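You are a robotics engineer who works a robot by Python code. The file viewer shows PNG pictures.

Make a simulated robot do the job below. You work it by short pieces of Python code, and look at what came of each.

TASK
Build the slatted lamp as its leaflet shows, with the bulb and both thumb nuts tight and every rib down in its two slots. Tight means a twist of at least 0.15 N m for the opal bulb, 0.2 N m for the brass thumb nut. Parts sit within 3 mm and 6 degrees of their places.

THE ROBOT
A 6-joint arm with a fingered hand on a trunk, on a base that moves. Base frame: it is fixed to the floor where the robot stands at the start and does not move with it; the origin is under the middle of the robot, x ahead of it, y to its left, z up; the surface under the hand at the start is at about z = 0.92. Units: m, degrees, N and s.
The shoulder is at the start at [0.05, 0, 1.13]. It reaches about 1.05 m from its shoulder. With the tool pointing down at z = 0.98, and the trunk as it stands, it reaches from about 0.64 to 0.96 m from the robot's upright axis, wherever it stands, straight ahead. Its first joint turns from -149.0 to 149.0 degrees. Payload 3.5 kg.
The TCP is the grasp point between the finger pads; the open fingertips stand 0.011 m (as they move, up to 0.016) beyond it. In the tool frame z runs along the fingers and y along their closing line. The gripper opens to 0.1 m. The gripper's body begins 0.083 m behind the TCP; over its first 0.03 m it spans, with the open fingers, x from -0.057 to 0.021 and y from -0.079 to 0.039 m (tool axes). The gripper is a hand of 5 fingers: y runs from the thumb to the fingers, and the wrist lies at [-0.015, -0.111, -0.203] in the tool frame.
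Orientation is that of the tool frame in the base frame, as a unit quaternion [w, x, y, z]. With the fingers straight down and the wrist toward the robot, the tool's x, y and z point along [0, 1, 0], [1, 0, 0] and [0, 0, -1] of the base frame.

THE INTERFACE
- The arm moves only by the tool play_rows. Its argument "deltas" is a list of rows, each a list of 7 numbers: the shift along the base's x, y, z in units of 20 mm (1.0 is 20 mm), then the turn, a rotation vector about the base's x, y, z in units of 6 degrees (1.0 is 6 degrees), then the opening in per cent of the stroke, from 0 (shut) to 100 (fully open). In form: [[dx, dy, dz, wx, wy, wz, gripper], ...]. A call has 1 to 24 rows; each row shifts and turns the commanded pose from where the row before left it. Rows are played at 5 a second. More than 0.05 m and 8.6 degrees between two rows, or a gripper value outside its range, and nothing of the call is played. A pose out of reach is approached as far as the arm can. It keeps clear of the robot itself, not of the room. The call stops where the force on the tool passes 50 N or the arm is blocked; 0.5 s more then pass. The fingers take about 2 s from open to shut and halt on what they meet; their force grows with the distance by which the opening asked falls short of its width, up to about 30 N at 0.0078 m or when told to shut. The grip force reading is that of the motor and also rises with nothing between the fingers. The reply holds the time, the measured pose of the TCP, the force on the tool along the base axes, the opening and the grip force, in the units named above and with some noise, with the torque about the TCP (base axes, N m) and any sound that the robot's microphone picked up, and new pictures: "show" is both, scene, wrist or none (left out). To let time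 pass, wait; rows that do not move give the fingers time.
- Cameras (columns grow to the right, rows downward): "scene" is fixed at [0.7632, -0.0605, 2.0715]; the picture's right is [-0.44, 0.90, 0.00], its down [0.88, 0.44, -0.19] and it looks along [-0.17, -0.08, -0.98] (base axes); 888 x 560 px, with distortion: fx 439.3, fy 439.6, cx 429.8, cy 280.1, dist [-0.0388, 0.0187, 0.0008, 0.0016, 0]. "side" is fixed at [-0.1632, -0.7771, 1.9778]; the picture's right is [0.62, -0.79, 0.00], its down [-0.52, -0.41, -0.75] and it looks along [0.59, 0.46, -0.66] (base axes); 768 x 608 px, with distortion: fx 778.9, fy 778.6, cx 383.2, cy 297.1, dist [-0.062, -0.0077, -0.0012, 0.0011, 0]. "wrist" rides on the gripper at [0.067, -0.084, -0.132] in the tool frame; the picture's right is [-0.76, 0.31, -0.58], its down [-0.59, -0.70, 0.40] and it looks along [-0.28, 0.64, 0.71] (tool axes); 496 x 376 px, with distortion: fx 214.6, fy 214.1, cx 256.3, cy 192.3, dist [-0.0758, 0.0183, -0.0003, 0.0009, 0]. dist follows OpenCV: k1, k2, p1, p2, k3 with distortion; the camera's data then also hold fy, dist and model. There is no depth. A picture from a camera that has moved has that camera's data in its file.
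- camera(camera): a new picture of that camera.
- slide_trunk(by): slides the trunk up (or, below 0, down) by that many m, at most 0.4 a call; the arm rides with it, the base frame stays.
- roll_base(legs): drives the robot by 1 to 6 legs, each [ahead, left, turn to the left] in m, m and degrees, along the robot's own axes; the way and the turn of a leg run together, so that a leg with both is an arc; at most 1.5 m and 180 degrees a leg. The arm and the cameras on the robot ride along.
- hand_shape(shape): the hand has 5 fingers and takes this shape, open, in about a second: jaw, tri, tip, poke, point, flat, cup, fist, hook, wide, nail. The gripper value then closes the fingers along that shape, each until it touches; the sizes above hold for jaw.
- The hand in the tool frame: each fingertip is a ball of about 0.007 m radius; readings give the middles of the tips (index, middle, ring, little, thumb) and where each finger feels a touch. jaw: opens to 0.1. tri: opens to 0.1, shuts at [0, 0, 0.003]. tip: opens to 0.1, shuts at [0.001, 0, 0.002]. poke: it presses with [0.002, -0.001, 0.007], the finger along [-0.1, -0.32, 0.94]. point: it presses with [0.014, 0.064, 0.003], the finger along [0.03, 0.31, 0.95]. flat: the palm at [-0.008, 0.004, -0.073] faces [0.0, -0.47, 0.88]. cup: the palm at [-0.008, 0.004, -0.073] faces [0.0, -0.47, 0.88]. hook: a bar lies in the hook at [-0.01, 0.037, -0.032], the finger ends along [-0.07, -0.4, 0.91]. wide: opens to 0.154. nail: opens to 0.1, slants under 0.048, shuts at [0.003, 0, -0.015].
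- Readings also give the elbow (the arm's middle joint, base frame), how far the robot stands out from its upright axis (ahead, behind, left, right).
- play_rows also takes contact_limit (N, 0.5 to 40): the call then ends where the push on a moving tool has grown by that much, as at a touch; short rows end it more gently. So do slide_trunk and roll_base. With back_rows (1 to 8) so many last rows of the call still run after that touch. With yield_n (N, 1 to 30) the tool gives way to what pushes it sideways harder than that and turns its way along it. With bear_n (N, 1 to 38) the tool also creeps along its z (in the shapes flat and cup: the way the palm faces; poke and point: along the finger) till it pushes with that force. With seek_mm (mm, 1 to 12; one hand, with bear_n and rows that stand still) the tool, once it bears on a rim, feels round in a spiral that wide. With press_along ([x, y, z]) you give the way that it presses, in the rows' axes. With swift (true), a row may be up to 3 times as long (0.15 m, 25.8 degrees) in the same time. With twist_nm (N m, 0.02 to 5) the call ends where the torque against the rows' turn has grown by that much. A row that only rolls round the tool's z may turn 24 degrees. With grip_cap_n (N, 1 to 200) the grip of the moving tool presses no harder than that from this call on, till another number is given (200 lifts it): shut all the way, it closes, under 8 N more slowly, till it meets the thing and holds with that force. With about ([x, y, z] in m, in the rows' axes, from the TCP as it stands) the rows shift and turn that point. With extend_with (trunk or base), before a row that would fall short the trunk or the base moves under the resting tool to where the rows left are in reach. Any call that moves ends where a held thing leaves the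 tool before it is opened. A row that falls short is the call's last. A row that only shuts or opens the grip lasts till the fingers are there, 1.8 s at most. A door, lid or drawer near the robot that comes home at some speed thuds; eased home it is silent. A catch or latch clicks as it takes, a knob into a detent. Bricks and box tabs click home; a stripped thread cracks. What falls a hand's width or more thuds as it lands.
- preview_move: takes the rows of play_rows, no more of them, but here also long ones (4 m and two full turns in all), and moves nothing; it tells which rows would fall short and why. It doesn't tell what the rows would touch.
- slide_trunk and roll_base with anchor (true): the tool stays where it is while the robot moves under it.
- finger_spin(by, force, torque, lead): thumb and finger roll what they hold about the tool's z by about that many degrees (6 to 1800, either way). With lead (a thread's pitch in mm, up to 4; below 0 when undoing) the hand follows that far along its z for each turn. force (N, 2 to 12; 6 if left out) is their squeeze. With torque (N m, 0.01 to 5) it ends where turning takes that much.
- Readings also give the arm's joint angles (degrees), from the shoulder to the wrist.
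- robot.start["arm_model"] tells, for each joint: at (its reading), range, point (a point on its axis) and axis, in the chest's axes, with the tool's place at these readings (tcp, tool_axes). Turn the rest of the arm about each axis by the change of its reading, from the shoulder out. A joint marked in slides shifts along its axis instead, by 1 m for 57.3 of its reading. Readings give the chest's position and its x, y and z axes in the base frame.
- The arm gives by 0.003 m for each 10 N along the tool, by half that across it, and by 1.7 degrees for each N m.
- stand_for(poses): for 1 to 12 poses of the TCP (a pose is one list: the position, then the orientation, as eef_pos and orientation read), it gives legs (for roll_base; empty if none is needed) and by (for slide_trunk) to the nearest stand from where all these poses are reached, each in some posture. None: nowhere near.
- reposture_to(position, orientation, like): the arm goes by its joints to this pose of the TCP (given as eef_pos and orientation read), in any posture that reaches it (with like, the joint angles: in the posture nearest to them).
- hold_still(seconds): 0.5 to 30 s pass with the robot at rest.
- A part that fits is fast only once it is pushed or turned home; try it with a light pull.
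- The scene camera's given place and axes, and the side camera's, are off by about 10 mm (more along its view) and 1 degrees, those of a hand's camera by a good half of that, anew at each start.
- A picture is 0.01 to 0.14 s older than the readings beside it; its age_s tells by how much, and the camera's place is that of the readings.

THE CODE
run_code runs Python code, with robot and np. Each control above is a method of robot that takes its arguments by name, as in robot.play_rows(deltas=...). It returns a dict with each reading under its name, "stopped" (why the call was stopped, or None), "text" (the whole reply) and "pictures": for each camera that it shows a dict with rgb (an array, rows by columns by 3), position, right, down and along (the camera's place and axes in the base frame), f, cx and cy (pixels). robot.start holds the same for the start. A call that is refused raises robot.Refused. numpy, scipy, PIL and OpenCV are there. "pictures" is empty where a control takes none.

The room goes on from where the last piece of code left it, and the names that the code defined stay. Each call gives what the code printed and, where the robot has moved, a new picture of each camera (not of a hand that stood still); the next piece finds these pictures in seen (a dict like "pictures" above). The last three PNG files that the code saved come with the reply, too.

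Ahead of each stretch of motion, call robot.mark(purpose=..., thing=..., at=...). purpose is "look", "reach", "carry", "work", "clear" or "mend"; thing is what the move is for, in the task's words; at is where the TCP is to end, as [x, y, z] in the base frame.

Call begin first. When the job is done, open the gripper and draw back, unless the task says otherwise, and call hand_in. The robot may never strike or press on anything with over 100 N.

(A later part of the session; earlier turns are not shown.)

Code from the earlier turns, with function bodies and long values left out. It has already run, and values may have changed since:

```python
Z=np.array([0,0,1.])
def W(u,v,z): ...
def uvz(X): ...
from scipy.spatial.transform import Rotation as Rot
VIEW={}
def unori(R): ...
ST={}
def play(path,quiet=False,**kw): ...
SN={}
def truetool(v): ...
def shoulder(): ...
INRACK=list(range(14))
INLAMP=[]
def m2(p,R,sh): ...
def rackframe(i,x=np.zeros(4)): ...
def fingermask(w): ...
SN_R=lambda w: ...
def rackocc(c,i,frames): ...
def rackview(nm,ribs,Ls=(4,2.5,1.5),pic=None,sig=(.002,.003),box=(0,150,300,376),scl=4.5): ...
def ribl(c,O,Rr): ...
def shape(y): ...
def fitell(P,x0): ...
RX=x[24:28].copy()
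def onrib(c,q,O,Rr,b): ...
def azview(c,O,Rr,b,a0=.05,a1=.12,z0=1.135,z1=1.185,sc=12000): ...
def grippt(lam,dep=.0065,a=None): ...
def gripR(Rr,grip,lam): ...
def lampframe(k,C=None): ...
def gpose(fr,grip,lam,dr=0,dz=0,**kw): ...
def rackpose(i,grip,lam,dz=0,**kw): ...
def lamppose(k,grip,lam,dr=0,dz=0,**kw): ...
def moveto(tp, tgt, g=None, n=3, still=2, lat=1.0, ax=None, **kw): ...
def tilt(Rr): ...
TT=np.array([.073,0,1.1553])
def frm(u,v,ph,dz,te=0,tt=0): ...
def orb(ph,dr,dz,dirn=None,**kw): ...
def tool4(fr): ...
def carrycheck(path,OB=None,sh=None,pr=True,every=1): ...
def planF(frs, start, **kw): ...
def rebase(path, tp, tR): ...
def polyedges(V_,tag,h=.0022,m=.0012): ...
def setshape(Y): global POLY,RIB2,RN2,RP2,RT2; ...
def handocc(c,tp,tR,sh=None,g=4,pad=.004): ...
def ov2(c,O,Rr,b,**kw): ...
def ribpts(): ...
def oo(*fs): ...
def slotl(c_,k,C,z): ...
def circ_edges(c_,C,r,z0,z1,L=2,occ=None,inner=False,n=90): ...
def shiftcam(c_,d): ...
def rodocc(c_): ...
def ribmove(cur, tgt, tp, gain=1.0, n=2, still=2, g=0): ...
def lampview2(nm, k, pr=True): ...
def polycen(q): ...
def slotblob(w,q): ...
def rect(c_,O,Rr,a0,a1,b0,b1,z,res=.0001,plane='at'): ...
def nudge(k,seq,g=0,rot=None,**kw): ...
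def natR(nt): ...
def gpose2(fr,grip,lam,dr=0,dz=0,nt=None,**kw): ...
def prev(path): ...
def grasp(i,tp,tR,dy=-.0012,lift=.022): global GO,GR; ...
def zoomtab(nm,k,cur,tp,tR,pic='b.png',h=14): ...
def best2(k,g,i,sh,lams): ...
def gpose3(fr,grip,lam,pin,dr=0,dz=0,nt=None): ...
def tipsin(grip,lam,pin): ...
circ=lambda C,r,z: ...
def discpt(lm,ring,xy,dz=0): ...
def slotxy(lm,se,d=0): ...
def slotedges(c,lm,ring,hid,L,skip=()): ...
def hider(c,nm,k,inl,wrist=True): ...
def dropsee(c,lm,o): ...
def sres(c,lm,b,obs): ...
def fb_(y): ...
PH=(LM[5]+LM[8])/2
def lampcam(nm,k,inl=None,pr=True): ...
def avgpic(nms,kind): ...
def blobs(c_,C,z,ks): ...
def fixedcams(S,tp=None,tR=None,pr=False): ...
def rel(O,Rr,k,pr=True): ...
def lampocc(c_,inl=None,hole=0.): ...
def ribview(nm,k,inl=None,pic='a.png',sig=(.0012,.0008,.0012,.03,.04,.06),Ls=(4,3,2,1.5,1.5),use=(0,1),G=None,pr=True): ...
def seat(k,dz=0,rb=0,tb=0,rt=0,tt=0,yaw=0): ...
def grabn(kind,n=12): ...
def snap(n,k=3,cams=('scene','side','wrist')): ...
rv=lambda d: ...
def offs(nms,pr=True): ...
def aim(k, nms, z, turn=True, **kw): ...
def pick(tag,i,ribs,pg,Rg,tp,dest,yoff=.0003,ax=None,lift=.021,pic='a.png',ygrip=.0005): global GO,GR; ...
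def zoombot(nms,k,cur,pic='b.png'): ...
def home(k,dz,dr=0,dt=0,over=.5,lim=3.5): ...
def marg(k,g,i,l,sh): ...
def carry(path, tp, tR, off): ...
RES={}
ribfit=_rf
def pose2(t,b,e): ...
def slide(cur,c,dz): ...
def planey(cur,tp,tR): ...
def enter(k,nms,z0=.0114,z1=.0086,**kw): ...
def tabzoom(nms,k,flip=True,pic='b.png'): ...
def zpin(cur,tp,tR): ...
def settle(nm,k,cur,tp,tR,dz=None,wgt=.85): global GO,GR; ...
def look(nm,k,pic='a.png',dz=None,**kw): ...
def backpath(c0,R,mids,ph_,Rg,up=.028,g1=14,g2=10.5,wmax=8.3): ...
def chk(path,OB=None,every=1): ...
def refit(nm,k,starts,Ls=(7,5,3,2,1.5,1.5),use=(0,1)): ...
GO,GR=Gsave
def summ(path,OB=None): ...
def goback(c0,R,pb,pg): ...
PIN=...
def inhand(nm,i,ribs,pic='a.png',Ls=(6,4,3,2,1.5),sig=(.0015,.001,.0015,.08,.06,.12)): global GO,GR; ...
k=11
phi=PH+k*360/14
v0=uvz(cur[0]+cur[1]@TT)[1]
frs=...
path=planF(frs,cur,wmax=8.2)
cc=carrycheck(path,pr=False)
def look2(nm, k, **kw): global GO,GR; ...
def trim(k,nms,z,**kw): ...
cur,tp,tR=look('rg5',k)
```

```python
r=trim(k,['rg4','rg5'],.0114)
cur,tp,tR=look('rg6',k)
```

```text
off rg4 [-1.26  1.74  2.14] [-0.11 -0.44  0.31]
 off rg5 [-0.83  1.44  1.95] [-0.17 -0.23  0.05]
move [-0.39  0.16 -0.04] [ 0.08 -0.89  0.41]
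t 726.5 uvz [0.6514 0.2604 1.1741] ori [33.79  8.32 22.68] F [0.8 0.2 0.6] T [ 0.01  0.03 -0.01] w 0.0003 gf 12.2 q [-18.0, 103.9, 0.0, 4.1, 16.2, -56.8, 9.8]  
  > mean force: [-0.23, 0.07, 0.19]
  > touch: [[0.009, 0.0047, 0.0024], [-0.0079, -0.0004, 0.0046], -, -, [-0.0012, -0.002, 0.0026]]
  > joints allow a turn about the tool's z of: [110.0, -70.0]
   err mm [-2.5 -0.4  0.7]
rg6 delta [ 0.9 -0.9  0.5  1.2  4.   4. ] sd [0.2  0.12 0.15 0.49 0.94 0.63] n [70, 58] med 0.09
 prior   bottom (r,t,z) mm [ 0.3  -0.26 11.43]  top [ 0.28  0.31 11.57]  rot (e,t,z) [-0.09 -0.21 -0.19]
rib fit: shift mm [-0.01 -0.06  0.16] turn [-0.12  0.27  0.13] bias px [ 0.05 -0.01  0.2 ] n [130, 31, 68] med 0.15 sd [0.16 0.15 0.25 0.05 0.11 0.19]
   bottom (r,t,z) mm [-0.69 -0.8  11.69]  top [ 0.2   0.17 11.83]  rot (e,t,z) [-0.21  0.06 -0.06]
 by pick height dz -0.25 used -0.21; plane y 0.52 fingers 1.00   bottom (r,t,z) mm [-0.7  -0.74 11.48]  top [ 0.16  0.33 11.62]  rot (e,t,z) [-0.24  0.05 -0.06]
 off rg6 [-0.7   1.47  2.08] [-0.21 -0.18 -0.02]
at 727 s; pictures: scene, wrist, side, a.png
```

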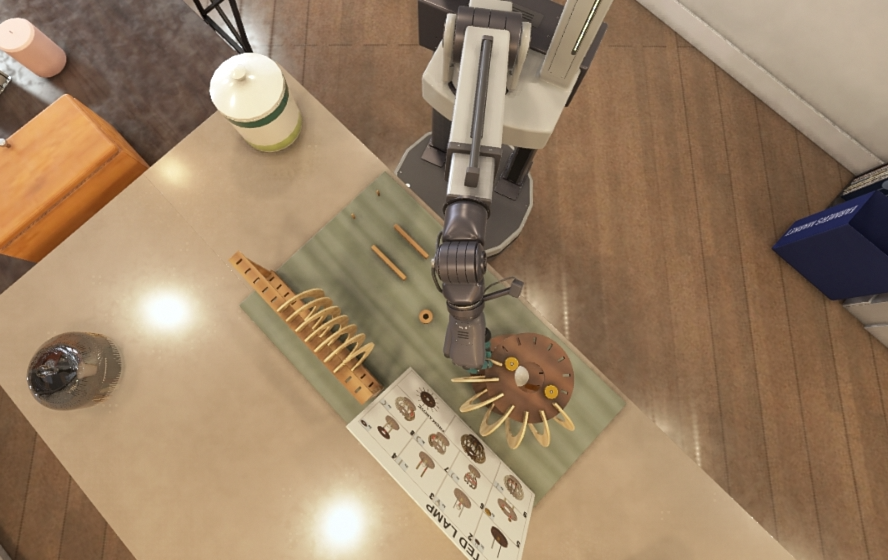

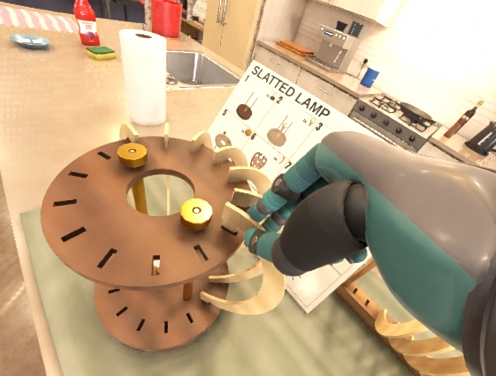

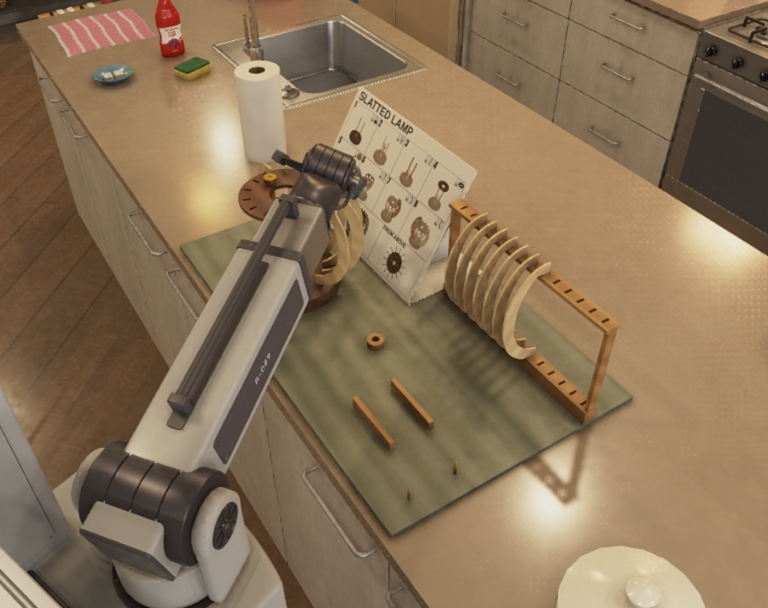

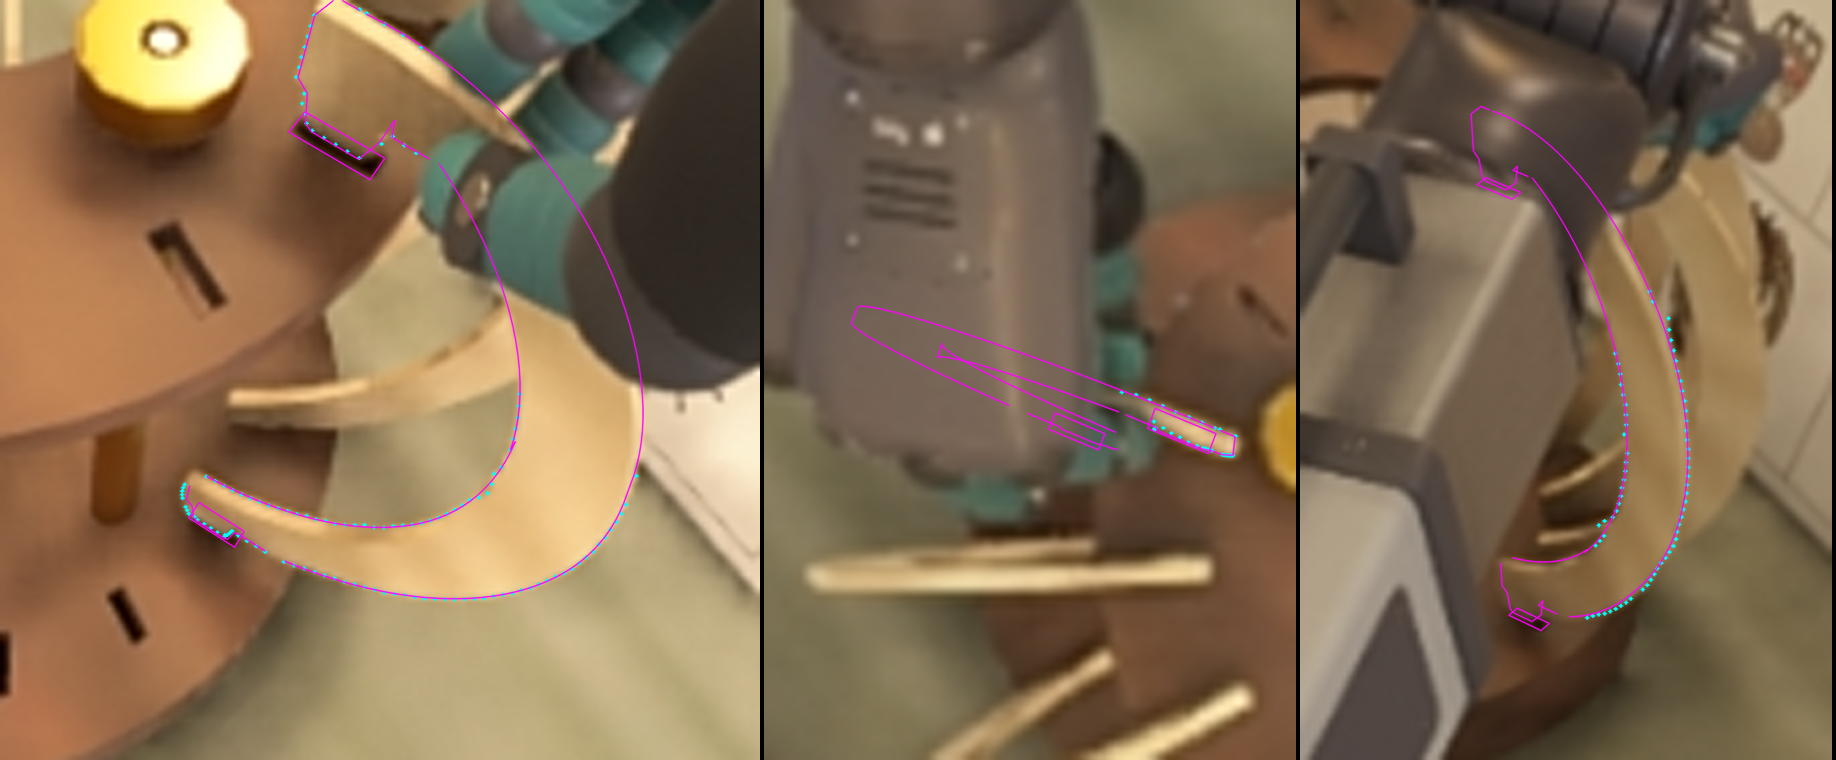

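```python
r=trim(k,['rg5','rg6'],.0112,rb=.4)
cur,tp,tR=look('rg7',k)
```

```text
off rg5 [-0.83  1.44  1.95] [-0.17 -0.23  0.05]
 off rg6 [-0.7   1.47  2.08] [-0.21 -0.18 -0.02]
move [-0.21 -0.32 -0.07] [ 0.28 -0.38  0.03]
t 727.3 uvz [0.6509 0.2606 1.1734] ori [33.96  8.47 22.33] F [-0.3 -0.1  1. ] T [ 0.02  0.02 -0.03] w 0.0003 gf 11.8 q [-18.2, 104.0, 0.0, 4.1, 15.7, -56.8, 9.9]  
  > mean force: [0.12, -0.4, 0.05]
  > touch: [[0.0087, 0.004, 0.0017], [-0.008, 0.0011, 0.0033], -, -, [-0.0011, -0.0017, 0.0026]]
  > joints allow a turn about the tool's z of: [110.0, -70.0]
   err mm [-2.6 -0.2  0.1]
rg7 delta [ 0.2 -1.   0.4  0.7  0.8  3.2] sd [0.23 0.12 0.14 0.52 0.95 0.61] n [66, 60] med 0.10
 prior   bottom (r,t,z) mm [ 0.64 -0.39 11.25]  top [ 0.13 -0.28 11.39]  rot (e,t,z) [ 0.04 -0.35 -0.17]
rib fit: shift mm [ 0.42 -0.22  0.17] turn [-0.07  0.63  0.09] bias px [ 0.06 -0.08  0.18] n [135, 31, 73] med 0.13 sd [0.19 0.17 0.26 0.05 0.12 0.18]
   bottom (r,t,z) mm [-1.25 -0.9  11.65]  top [ 0.38 -0.55 11.79]  rot (e,t,z) [-0.02  0.28 -0.09]
 by pick height dz -0.20 used -0.17; plane y 0.43 fingers 1.00   bottom (r,t,z) mm [-1.26 -0.85 11.48]  top [ 0.35 -0.43 11.62]  rot (e,t,z) [-0.05  0.27 -0.09]
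 off rg7 [-1.07  1.26  2.08] [-0.24 -0.19 -0.16]
at 727 s; pictures: scene, wrist, side, a.png
```

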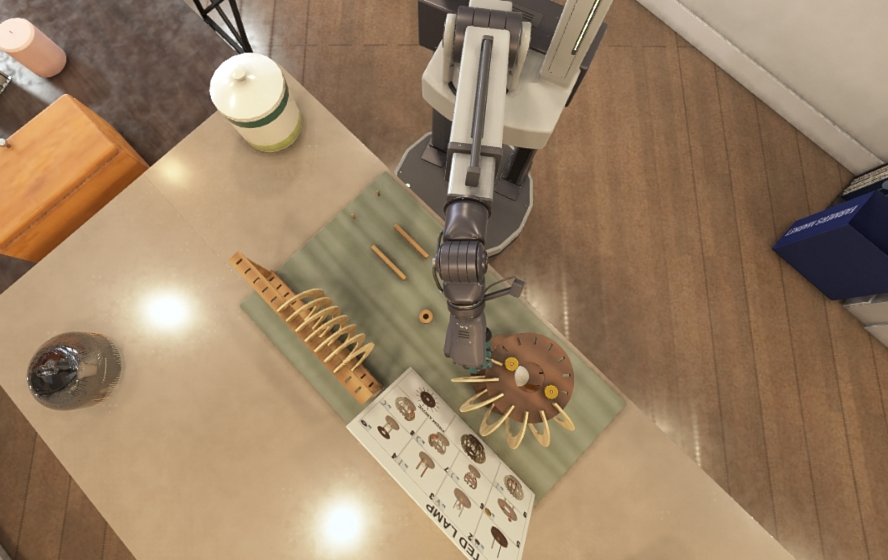

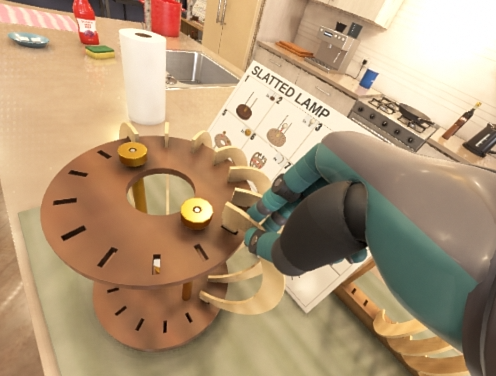

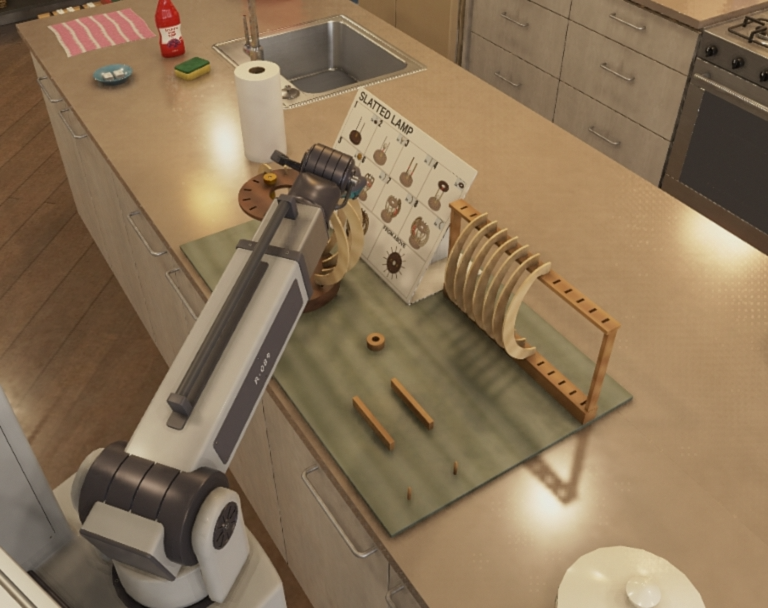

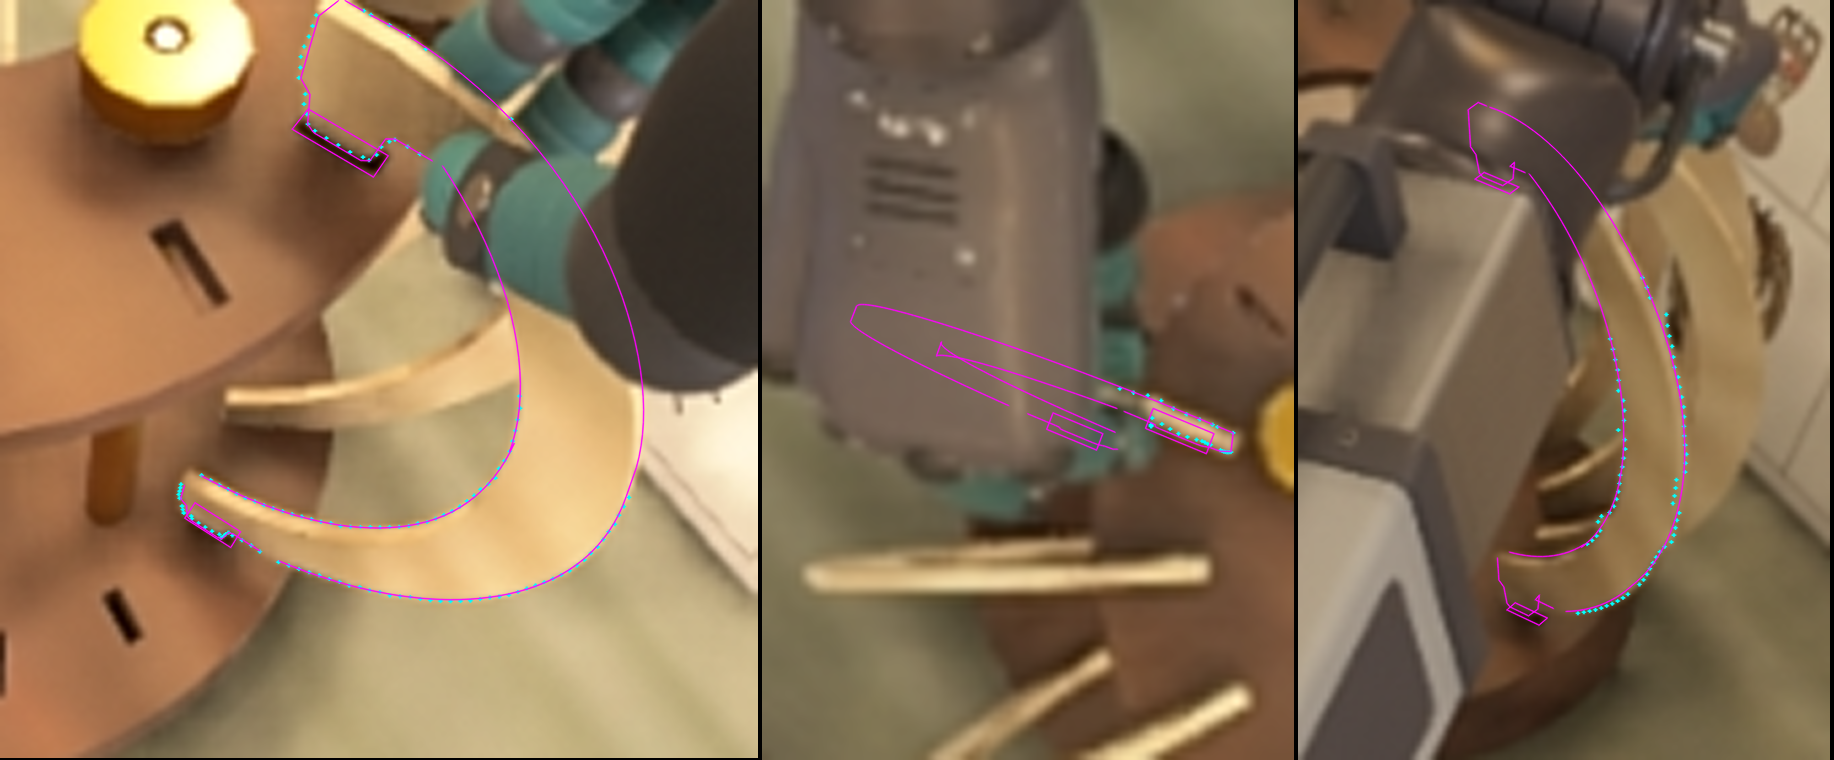

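```python
r=nudge(k,[(1.0,.55,-.3),(1.0,.55,-1.2),(1.0,.55,-2.7),(1.0,.55,-2.7),(1.0,.55,-2.7)])
cur,tp,tR=look('rg8',k)
```

```text
t 728.4 uvz [0.6525 0.2601 1.1705] ori [33.86  8.44 22.32] F [-0.9 -0.3 -0.6] T [-0.01  0.03 -0.04] w 0.0002 gf 11.8 q [-18.1, 103.7, 0.0, 4.1, 15.8, -56.5, 9.7]  
  > mean force: [0.11, -0.09, -0.3]
  > touch: [[0.0086, 0.0031, 0.0025], [-0.0083, -0.0002, 0.0036], -, -, [-0.0007, -0.0024, 0.0035]]
  > joints allow a turn about the tool's z of: [110.0, -70.0]
   err mm [-1.9  0.  -0.1]
rg8 delta [-1.1 -0.9 -0.5  0.3  0.3  3.7] sd [0.24 0.12 0.14 0.46 1.05 0.64] n [67, 60] med 0.10
 prior   bottom (r,t,z) mm [ 0.04 -0.33  8.17]  top [1.08 0.04 8.31]  rot (e,t,z) [-0.03  0.1  -0.05]
rib fit: shift mm [-0.07 -0.21 -0.01] turn [ 0.16 -0.65  0.22] bias px [ 0.09 -0.1   0.16] n [125, 31, 72] med 0.12 sd [0.14 0.16 0.25 0.06 0.1  0.19]
   bottom (r,t,z) mm [ 2.36 -0.02  7.93]  top [ 1.18 -0.2   8.07]  rot (e,t,z) [ 0.13 -0.55  0.17]
 by pick height dz -0.03 used -0.03; plane y 0.24 fingers 1.00   bottom (r,t,z) mm [ 2.36 -0.01  7.91]  top [ 1.17 -0.18  8.04]  rot (e,t,z) [ 0.13 -0.55  0.17]
 off rg8 [-1.25  1.53  1.54] [-0.39 -0.26 -0.12]
at 728 s; pictures: scene, wrist, side, a.png
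```

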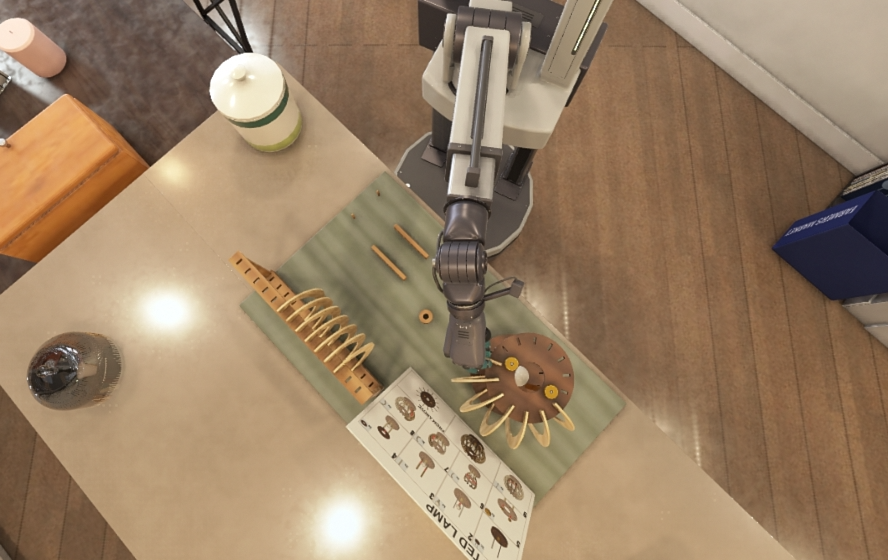

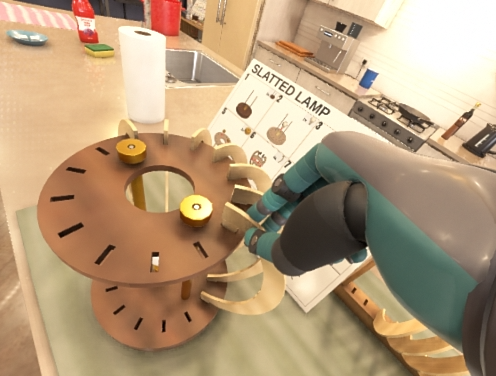

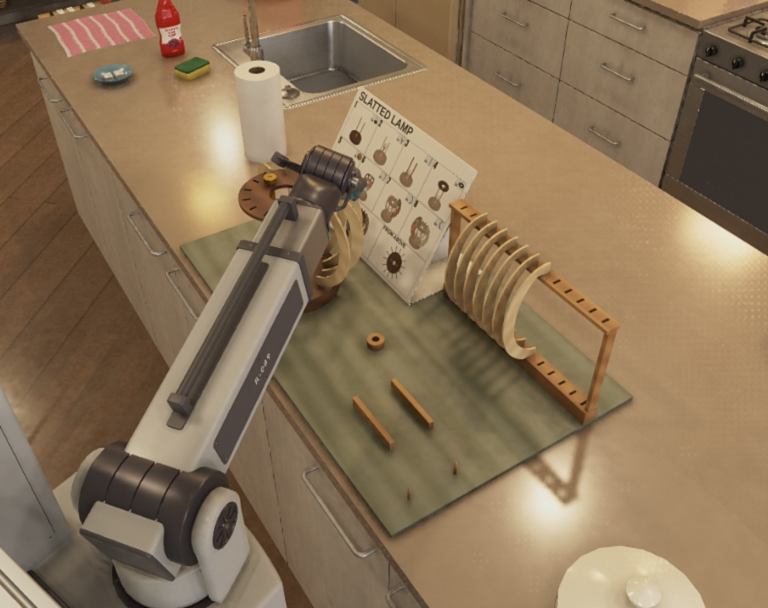

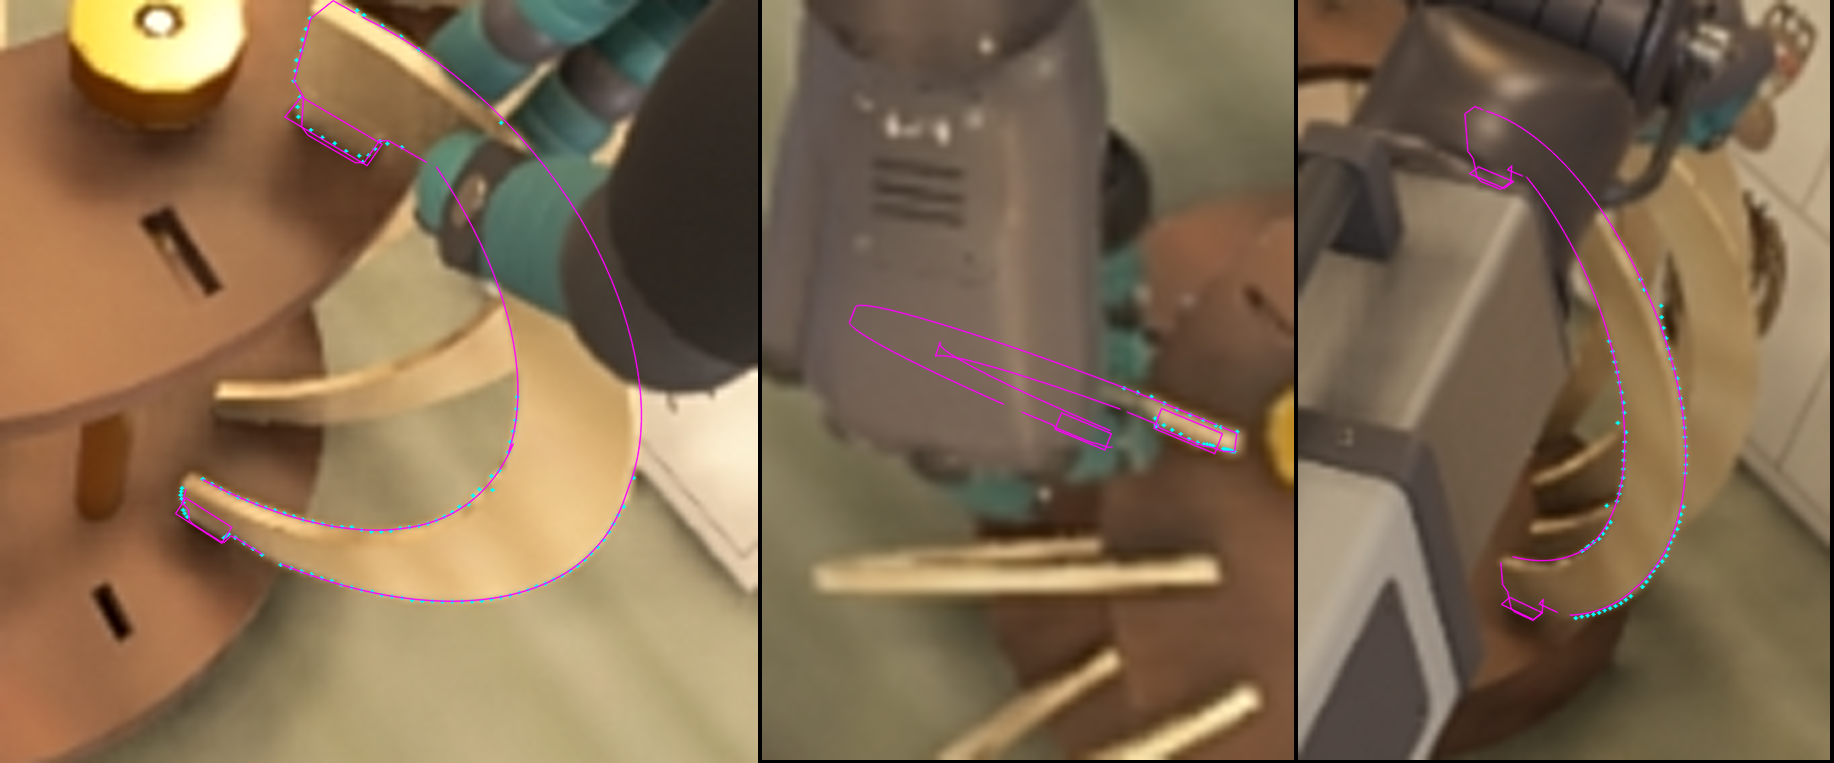

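```python
r=home(k,7.9,-1.1,0.1,over=.4)
cur,tp,tR=look('rg9',k)
```

```text
t 729.8 uvz [0.6532 0.2604 1.1641] ori [33.98  8.57 22.4 ] F [-0.8  0.2  3.2] T [0.03 0.02 0.  ] w 0.0005 gf 11.9 q [-18.1, 102.9, 0.0, 4.0, 15.9, -55.8, 9.5]  
  > mean force: [-0.27, -0.52, 2.3]
  > touch: [[0.0084, 0.0037, 0.0026], [-0.0071, 0.0004, 0.0028], -, -, [-0.0009, -0.0015, 0.0033]]
  > joints allow a turn about the tool's z of: [110.0, -80.0]
   err mm [-0.9 -0.7  1.8]
rg9 delta [-1.  -1.9  0.  -1.  -0.5  5.9] sd [0.19 0.11 0.13 0.47 0.87 0.57] n [77, 63] med 0.11
 prior   bottom (r,t,z) mm [1.9  0.46 1.09]  top [ 0.78 -0.01  1.22]  rot (e,t,z) [ 0.22 -0.54  0.16]
rib fit: shift mm [0.05 0.14 0.24] turn [-0.34 -0.1   0.12] bias px [ 0.09 -0.07  0.13] n [103, 31, 74] med 0.10 sd [0.33 0.17 0.31 0.06 0.2  0.2 ]
   bottom (r,t,z) mm [ 2.31 -0.68  1.3 ]  top [ 0.85 -0.    1.43]  rot (e,t,z) [-0.13 -0.63  0.28]
 by pick height dz -0.25 used -0.21; plane y 0.55 fingers 0.60   bottom (r,t,z) mm [ 2.29 -0.62  1.09]  top [0.81 0.15 1.21]  rot (e,t,z) [-0.15 -0.64  0.28]
 off rg9 [-0.95  0.89  3.01] [-0.34 -0.34 -0.12]
at 730 s; pictures: scene, wrist, side, a.png
```

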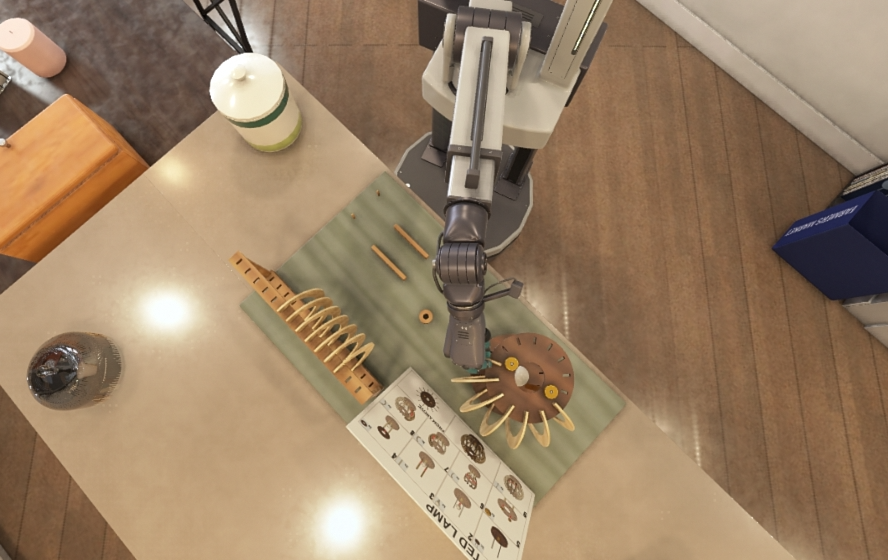

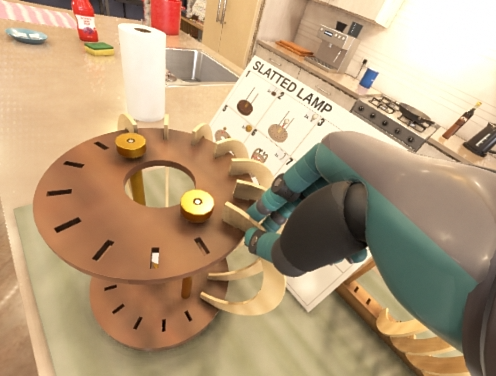

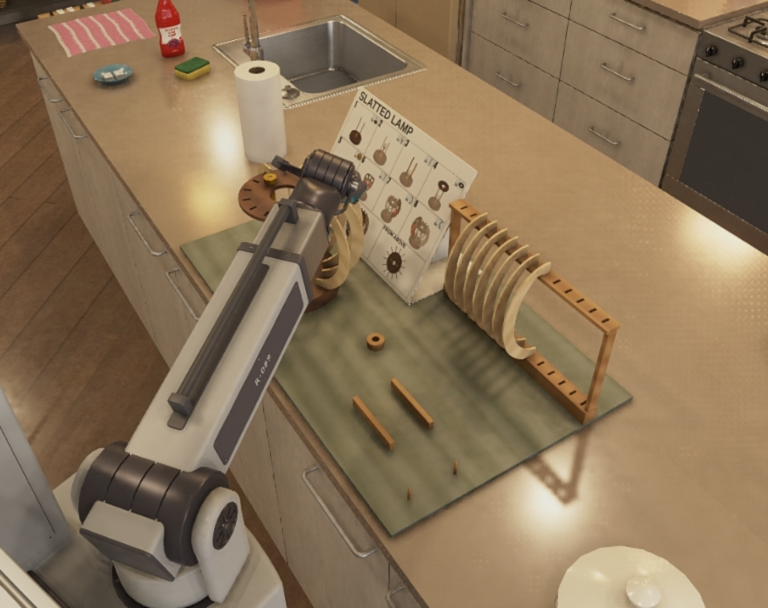

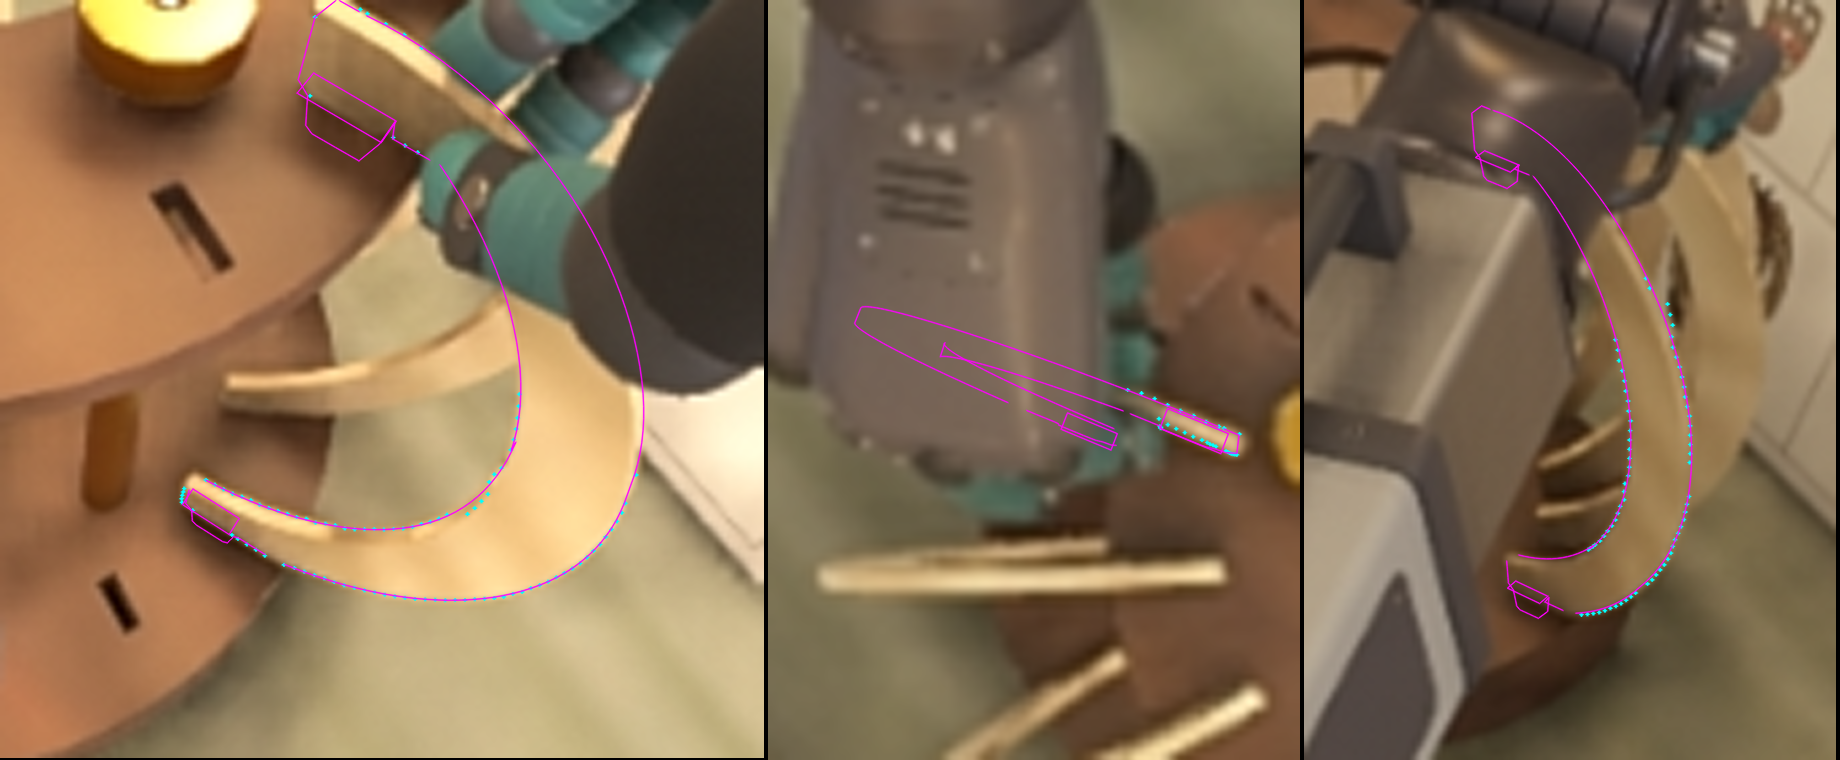

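```python
INLAMP.append(11); c0,R=ST['cp'].copy()+Z*.0015,ST['cR'].copy()
Gk=(GO.copy(),GR.copy()); PINk=PIN.copy()
def trial(i,k,grip,lam,frs_fn,pr=False):
    global GO,GR,PIN
    sv=(GO,GR,PIN); PIN=grippt(lam); fr=rackframe(i,RX); pg,Rg=gpose2(fr,grip,lam); GO,GR=Rg.T@(fr[0]-pg),Rg.T@fr[1]
    had=i in INRACK
    if had: INRACK.remove(i)
    st=(fr[0]+Z*.021,fr[1]); path=planF(frs_fn(uvz(fr[0]+fr[1]@TT)[1],k),st,wmax=8.2); cc=carrycheck(path,pr=pr)
    if had: INRACK.append(i); INRACK.sort()
    print(i,k,grip,lam,'pick',np.round(unori(Rg)),m2(pg,Rg,shoulder()).round(0),'n',len(path),cc,'end',np.round(unori(path[-1][1])),m2(*path[-1][:2],shoulder()).round(0)); GO,GR,PIN=sv
def frsA(v0,k):
    phi=PH+k*360/14
    f=[frm(.83,v0,180,.024),frm(.775,v0+.004,180,.029),frm(.67,.135,184,.03),frm(.585,.24,187,.028),orb(190,.014,.025,182)]
    if phi<150: f+=[orb(155,.012,.024,153)]
    f+=[orb(phi+8,.008,.021,phi+7),orb(phi+1,.002,.018),seat(k,.0128)]
    return f
for lam in(22,26,30): trial(11,4,'A',lam,frsA,pr=lam==26)
```

```text
11 4 A 22 pick [ 97.  -1. -22.] [ 10. 127.] n 23 (array([ 4.2, 47.5]), (0.001967211666000116, 'rib', 'lamp'), (0.014871013995431288, 'thumb', 'lamp')) end [ 30.  -1. -22.] [32. 78.]
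[0.829 0.07  1.187] [ 97.  -1. -26.] [ 12. 157.] [(11, 'rib', 'rackframe'), (22, 'rib', 'slats'), (20, 'thumb', 'ribs')]
[0.791 0.071 1.19 ] [ 98.  -1. -26.] [ 11. 140.] [(24, 'rib', 'ribs'), (25, 'rib', 'slats'), (43, 'thumb', 'ribs')]
[0.753 0.074 1.193] [ 98.  -1. -26.] [  9. 107.] [(28, 'rib', 'slats'), (34, 'rib', 'ribs'), (74, 'thumb', 'ribs')]
[0.717 0.086 1.194] [ 98.  -1. -26.] [ 9. 79.] [(29, 'rib', 'slats'), (66, 'rib', 'ribs'), (106, 'thumb', 'ribs')]
[0.684 0.105 1.194] [100.  -1. -26.] [ 8. 60.] [(29, 'rib', 'slats'), (97, 'rib', 'leaflet'), (120, 'index', 'lampribs')]
[0.654 0.129 1.194] [101.  -1. -26.] [ 8. 45.] [(29, 'rib', 'slats'), (86, 'rib', 'lampribs'), (101, 'index', 'lampribs')]
[0.625 0.154 1.194] [103.  -1. -26.] [ 8. 34.] [(29, 'rib', 'slats'), (62, 'rib', 'lampribs'), (86, 'index', 'lampribs')]
[0.601 0.184 1.194] [104.  -1. -26.] [ 9. 31.] [(29, 'rib', 'slats'), (49, 'rib', 'lampribs'), (73, 'index', 'lamp')]
[0.578 0.215 1.193] [104.  -1. -26.] [11. 32.] [(28, 'rib', 'slats'), (41, 'rib', 'lamp'), (51, 'index', 'lamp')]
[0.557 0.246 1.192] [105.  -1. -26.] [14. 37.] [(20, 'rib', 'lamp'), (27, 'rib', 'slats'), (36, 'index', 'lamp')]
[0.536 0.278 1.191] [104.  -1. -26.] [18. 43.] [(16, 'rib', 'lamp'), (26, 'rib', 'slats'), (30, 'index', 'lamp')]
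[0.517 0.312 1.19 ] [102.  -1. -26.] [24. 55.] [(15, 'rib', 'lamp'), (25, 'rib', 'slats'), (30, 'index', 'lamp')]
[0.51  0.341 1.189] [ 99.  -1. -26.] [29. 72.] [(14, 'rib', 'lamp'), (24, 'rib', 'slats'), (30, 'thumb', 'lamp')]
[0.511 0.361 1.189] [ 92.  -1. -26.] [30. 88.] [(14, 'rib', 'lamp'), (24, 'rib', 'slats'), (29, 'thumb', 'lamp')]
[0.514 0.376 1.189] [ 84.  -1. -26.] [ 31. 104.] [(13, 'rib', 'lamp'), (24, 'rib', 'slats'), (29, 'thumb', 'lamp')]
[0.517 0.389 1.189] [ 76.  -1. -26.] [ 31. 121.] [(13, 'rib', 'lamp'), (24, 'rib', 'slats'), (29, 'thumb', 'lamp')]
[0.522 0.401 1.188] [ 68.  -1. -26.] [ 32. 142.] [(13, 'rib', 'lamp'), (23, 'rib', 'slats'), (29, 'thumb', 'lamp')]
[0.53  0.414 1.188] [ 61.  -1. -26.] [ 32. 164.] [(13, 'rib', 'lamp'), (23, 'rib', 'slats'), (29, 'thumb', 'lamp')]
[0.54  0.427 1.187] [ 53.  -1. -26.] [ 33. 137.] [(12, 'rib', 'lamp'), (22, 'rib', 'slats'), (29, 'thumb', 'lamp')]
[0.552 0.436 1.186] [ 45.  -1. -26.] [ 34. 110.] [(11, 'rib', 'lamp'), (22, 'rib', 'slats'), (28, 'thumb', 'lamp')]
[0.566 0.441 1.185] [ 37.  -1. -26.] [33. 86.] [(10, 'rib', 'lamp'), (21, 'rib', 'nuts'), (25, 'thumb', 'lamp')]
[0.58  0.44  1.181] [ 30.  -1. -26.] [30. 68.] [(6, 'rib', 'lamp'), (10, 'rib', 'nuts'), (18, 'thumb', 'lamp')]
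[0.581 0.44  1.177] [ 30.  -1. -26.] [30. 67.] [(2, 'rib', 'lamp'), (8, 'rib', 'nuts'), (14, 'thumb', 'lamp')]
11 4 A 26 pick [ 97.  -1. -26.] [ 15. 145.] n 23 (array([ 7.9, 30.7]), (0.0019672116660001777, 'rib', 'lamp'), (0.014015750241269245, 'thumb', 'lamp')) end [ 30.  -1. -26.] [30. 67.]
11 4 A 30 pick [ 97.  -2. -30.] [ 20. 163.] n 23 (array([11.8, 13.9]), (0.0019672116660001265, 'rib', 'lamp'), (0.013771653114118862, 'thumb', 'lamp')) end [ 30.  -2. -30.] [28. 57.]
at 730 s; pictures: none, as the robot has not moved
```

```python
lam=29; PIN_next=grippt(lam); pg,Rg=gpose2(rackframe(11,RX),'A',lam); ph_=pg-Rg[:,2]*.028
pb=backpath(c0,R,[((.72,.18,1.205),(55,4,0),12),((.80,.095,1.2),(85,0,-22),10.5)],ph_,Rg)
chk(pb); mm,cl=summ(pb); prev([(c0,R,14)]+pb)
```

```text
0 [0.655 0.256 1.19 ] [34.  8. 23.] [32. 75.] [(14, 'thumb', 'lampribs'), (15, 'index', 'lampribs')]
1 [0.672 0.231 1.2  ] [39.  7. 18.] [31. 88.] [(36, 'thumb', 'lampribs'), (38, 'index', 'lampribs')]
2 [0.687 0.214 1.203] [44.  6. 12.] [ 30. 103.] [(53, 'thumb', 'lampribs'), (54, 'index', 'lampribs')]
3 [0.703 0.198 1.204] [49.  5.  6.] [ 29. 116.] [(70, 'index', 'lampribs'), (71, 'thumb', 'lampribs')]
4 [0.719 0.181 1.205] [55.  4.  0.] [ 29. 126.] [(88, 'index', 'lampribs'), (90, 'thumb', 'lampribs')]
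5 [0.736 0.162 1.205] [61.  3. -5.] [ 29. 134.] [(107, 'index', 'lampribs'), (113, 'thumb', 'lampribs')]
6 [0.753 0.143 1.204] [ 67.   2. -10.] [ 29. 139.] [(98, 'index', 'rackframe'), (100, 'thumb', 'ribs')]
7 [0.77  0.125 1.203] [ 73.   1. -14.] [ 21. 144.] [(77, 'thumb', 'ribs'), (84, 'index', 'rackframe')]
8 [0.788 0.107 1.201] [ 80.   1. -19.] [ 13. 149.] [(57, 'thumb', 'ribs'), (66, 'index', 'ribs')]
9 [0.806 0.09  1.199] [ 87.  -0. -23.] [ 11. 155.] [(38, 'thumb', 'ribs'), (46, 'index', 'ribs')]
10 [0.824 0.075 1.191] [ 94.  -1. -27.] [ 13. 162.] [(21, 'thumb', 'ribs'), (25, 'index', 'ribs')]
11 [0.831 0.07  1.187] [ 97.  -2. -29.] [ 16. 165.] [(16, 'index', 'ribs'), (16, 'thumb', 'ribs')]
12 [10.9 74.7] (0.014489478989973738, 'thumb', 'lampribs')
every row is in reach
fingertips at the last pose, as now bent (base frame): [[0.804, -0.195, 1.181], [0.817, -0.201, 1.188], [0.797, -0.22, 1.247], [0.802, -0.219, 1.258], [0.807, -0.211, 1.186]]
at 730 s; pictures: scene, wrist, side
```

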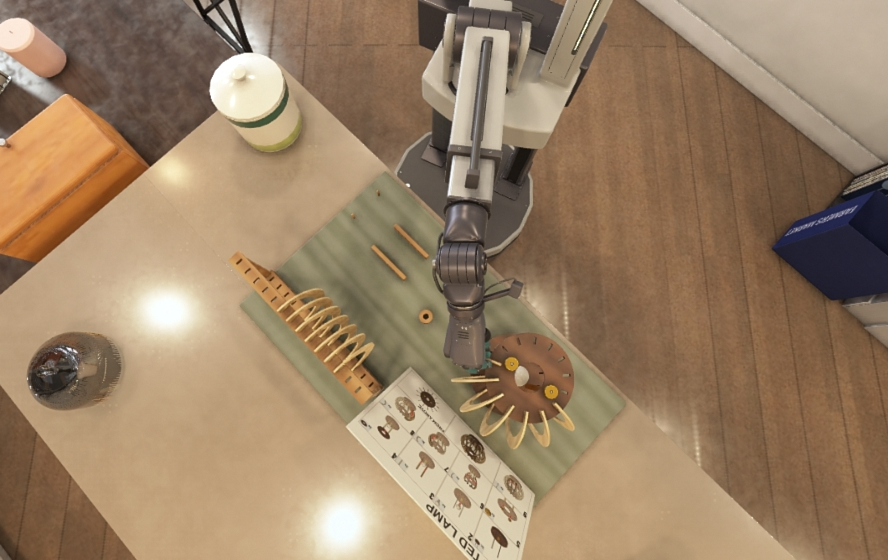

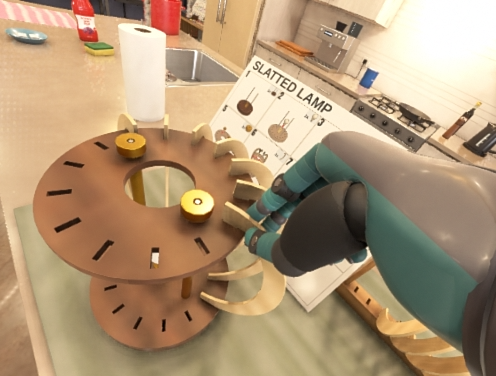

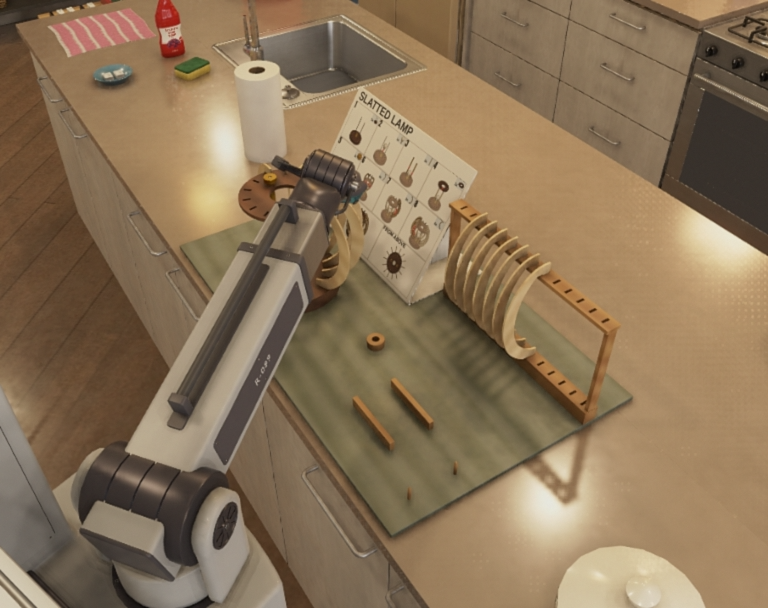

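```python
r=goback(c0,R,pb,pg); PIN=PIN_next
snap('rh1'); rackview('rh1',[8,9,10,11],Ls=(6,4,2.5,1.5),pic='a.png',box=(60,100,340,376),scl=3.6); tp,tR=truetool('rh1'); print((Rg.T@(pg-tp)*1e3).round(1),np.degrees(Rot.from_matrix(Rg.T@tR).as_rotvec()).round(1))
```

```text
t 732.0 uvz [0.6541 0.2565 1.1916] ori [34.01  8.38 22.24] F [-0.3 -0.1  0. ] T [-0.03 -0.01  0.03] w 0.0138 gf 0.0 q [-17.7, 105.7, 0.0, 4.3, 15.8, -58.5, 9.9]  
  > joints allow a turn about the tool's z of: [110.0, -70.0]
   err mm [-1.1  0.7  1.9]
t 735.3 uvz [0.8298 0.0698 1.1889] ori [ 96.93  -1.51 -29.05] F [-0.5  0.   0.4] T [-0.02 -0.02  0.01] w 0.0105 gf 0.1 q [3.6, 105.2, 0.0, 9.4, 32.5, -74.1, -91.2]  
  > mean force: [-0.06, 0.07, -0.03]
  > joints allow a turn about the tool's z of: [240.0, -100.0]
   err mm [-1.7  0.1  1.9]
rh1 delta [-0.1  0.5  0.4 -0.   1.7 -2.6] n 505 med |res| 0.11
[ 0.9  0.3 29.1] [-0.2  0.1  0.4]
at 735 s; pictures: scene, wrist, side, a.png
```

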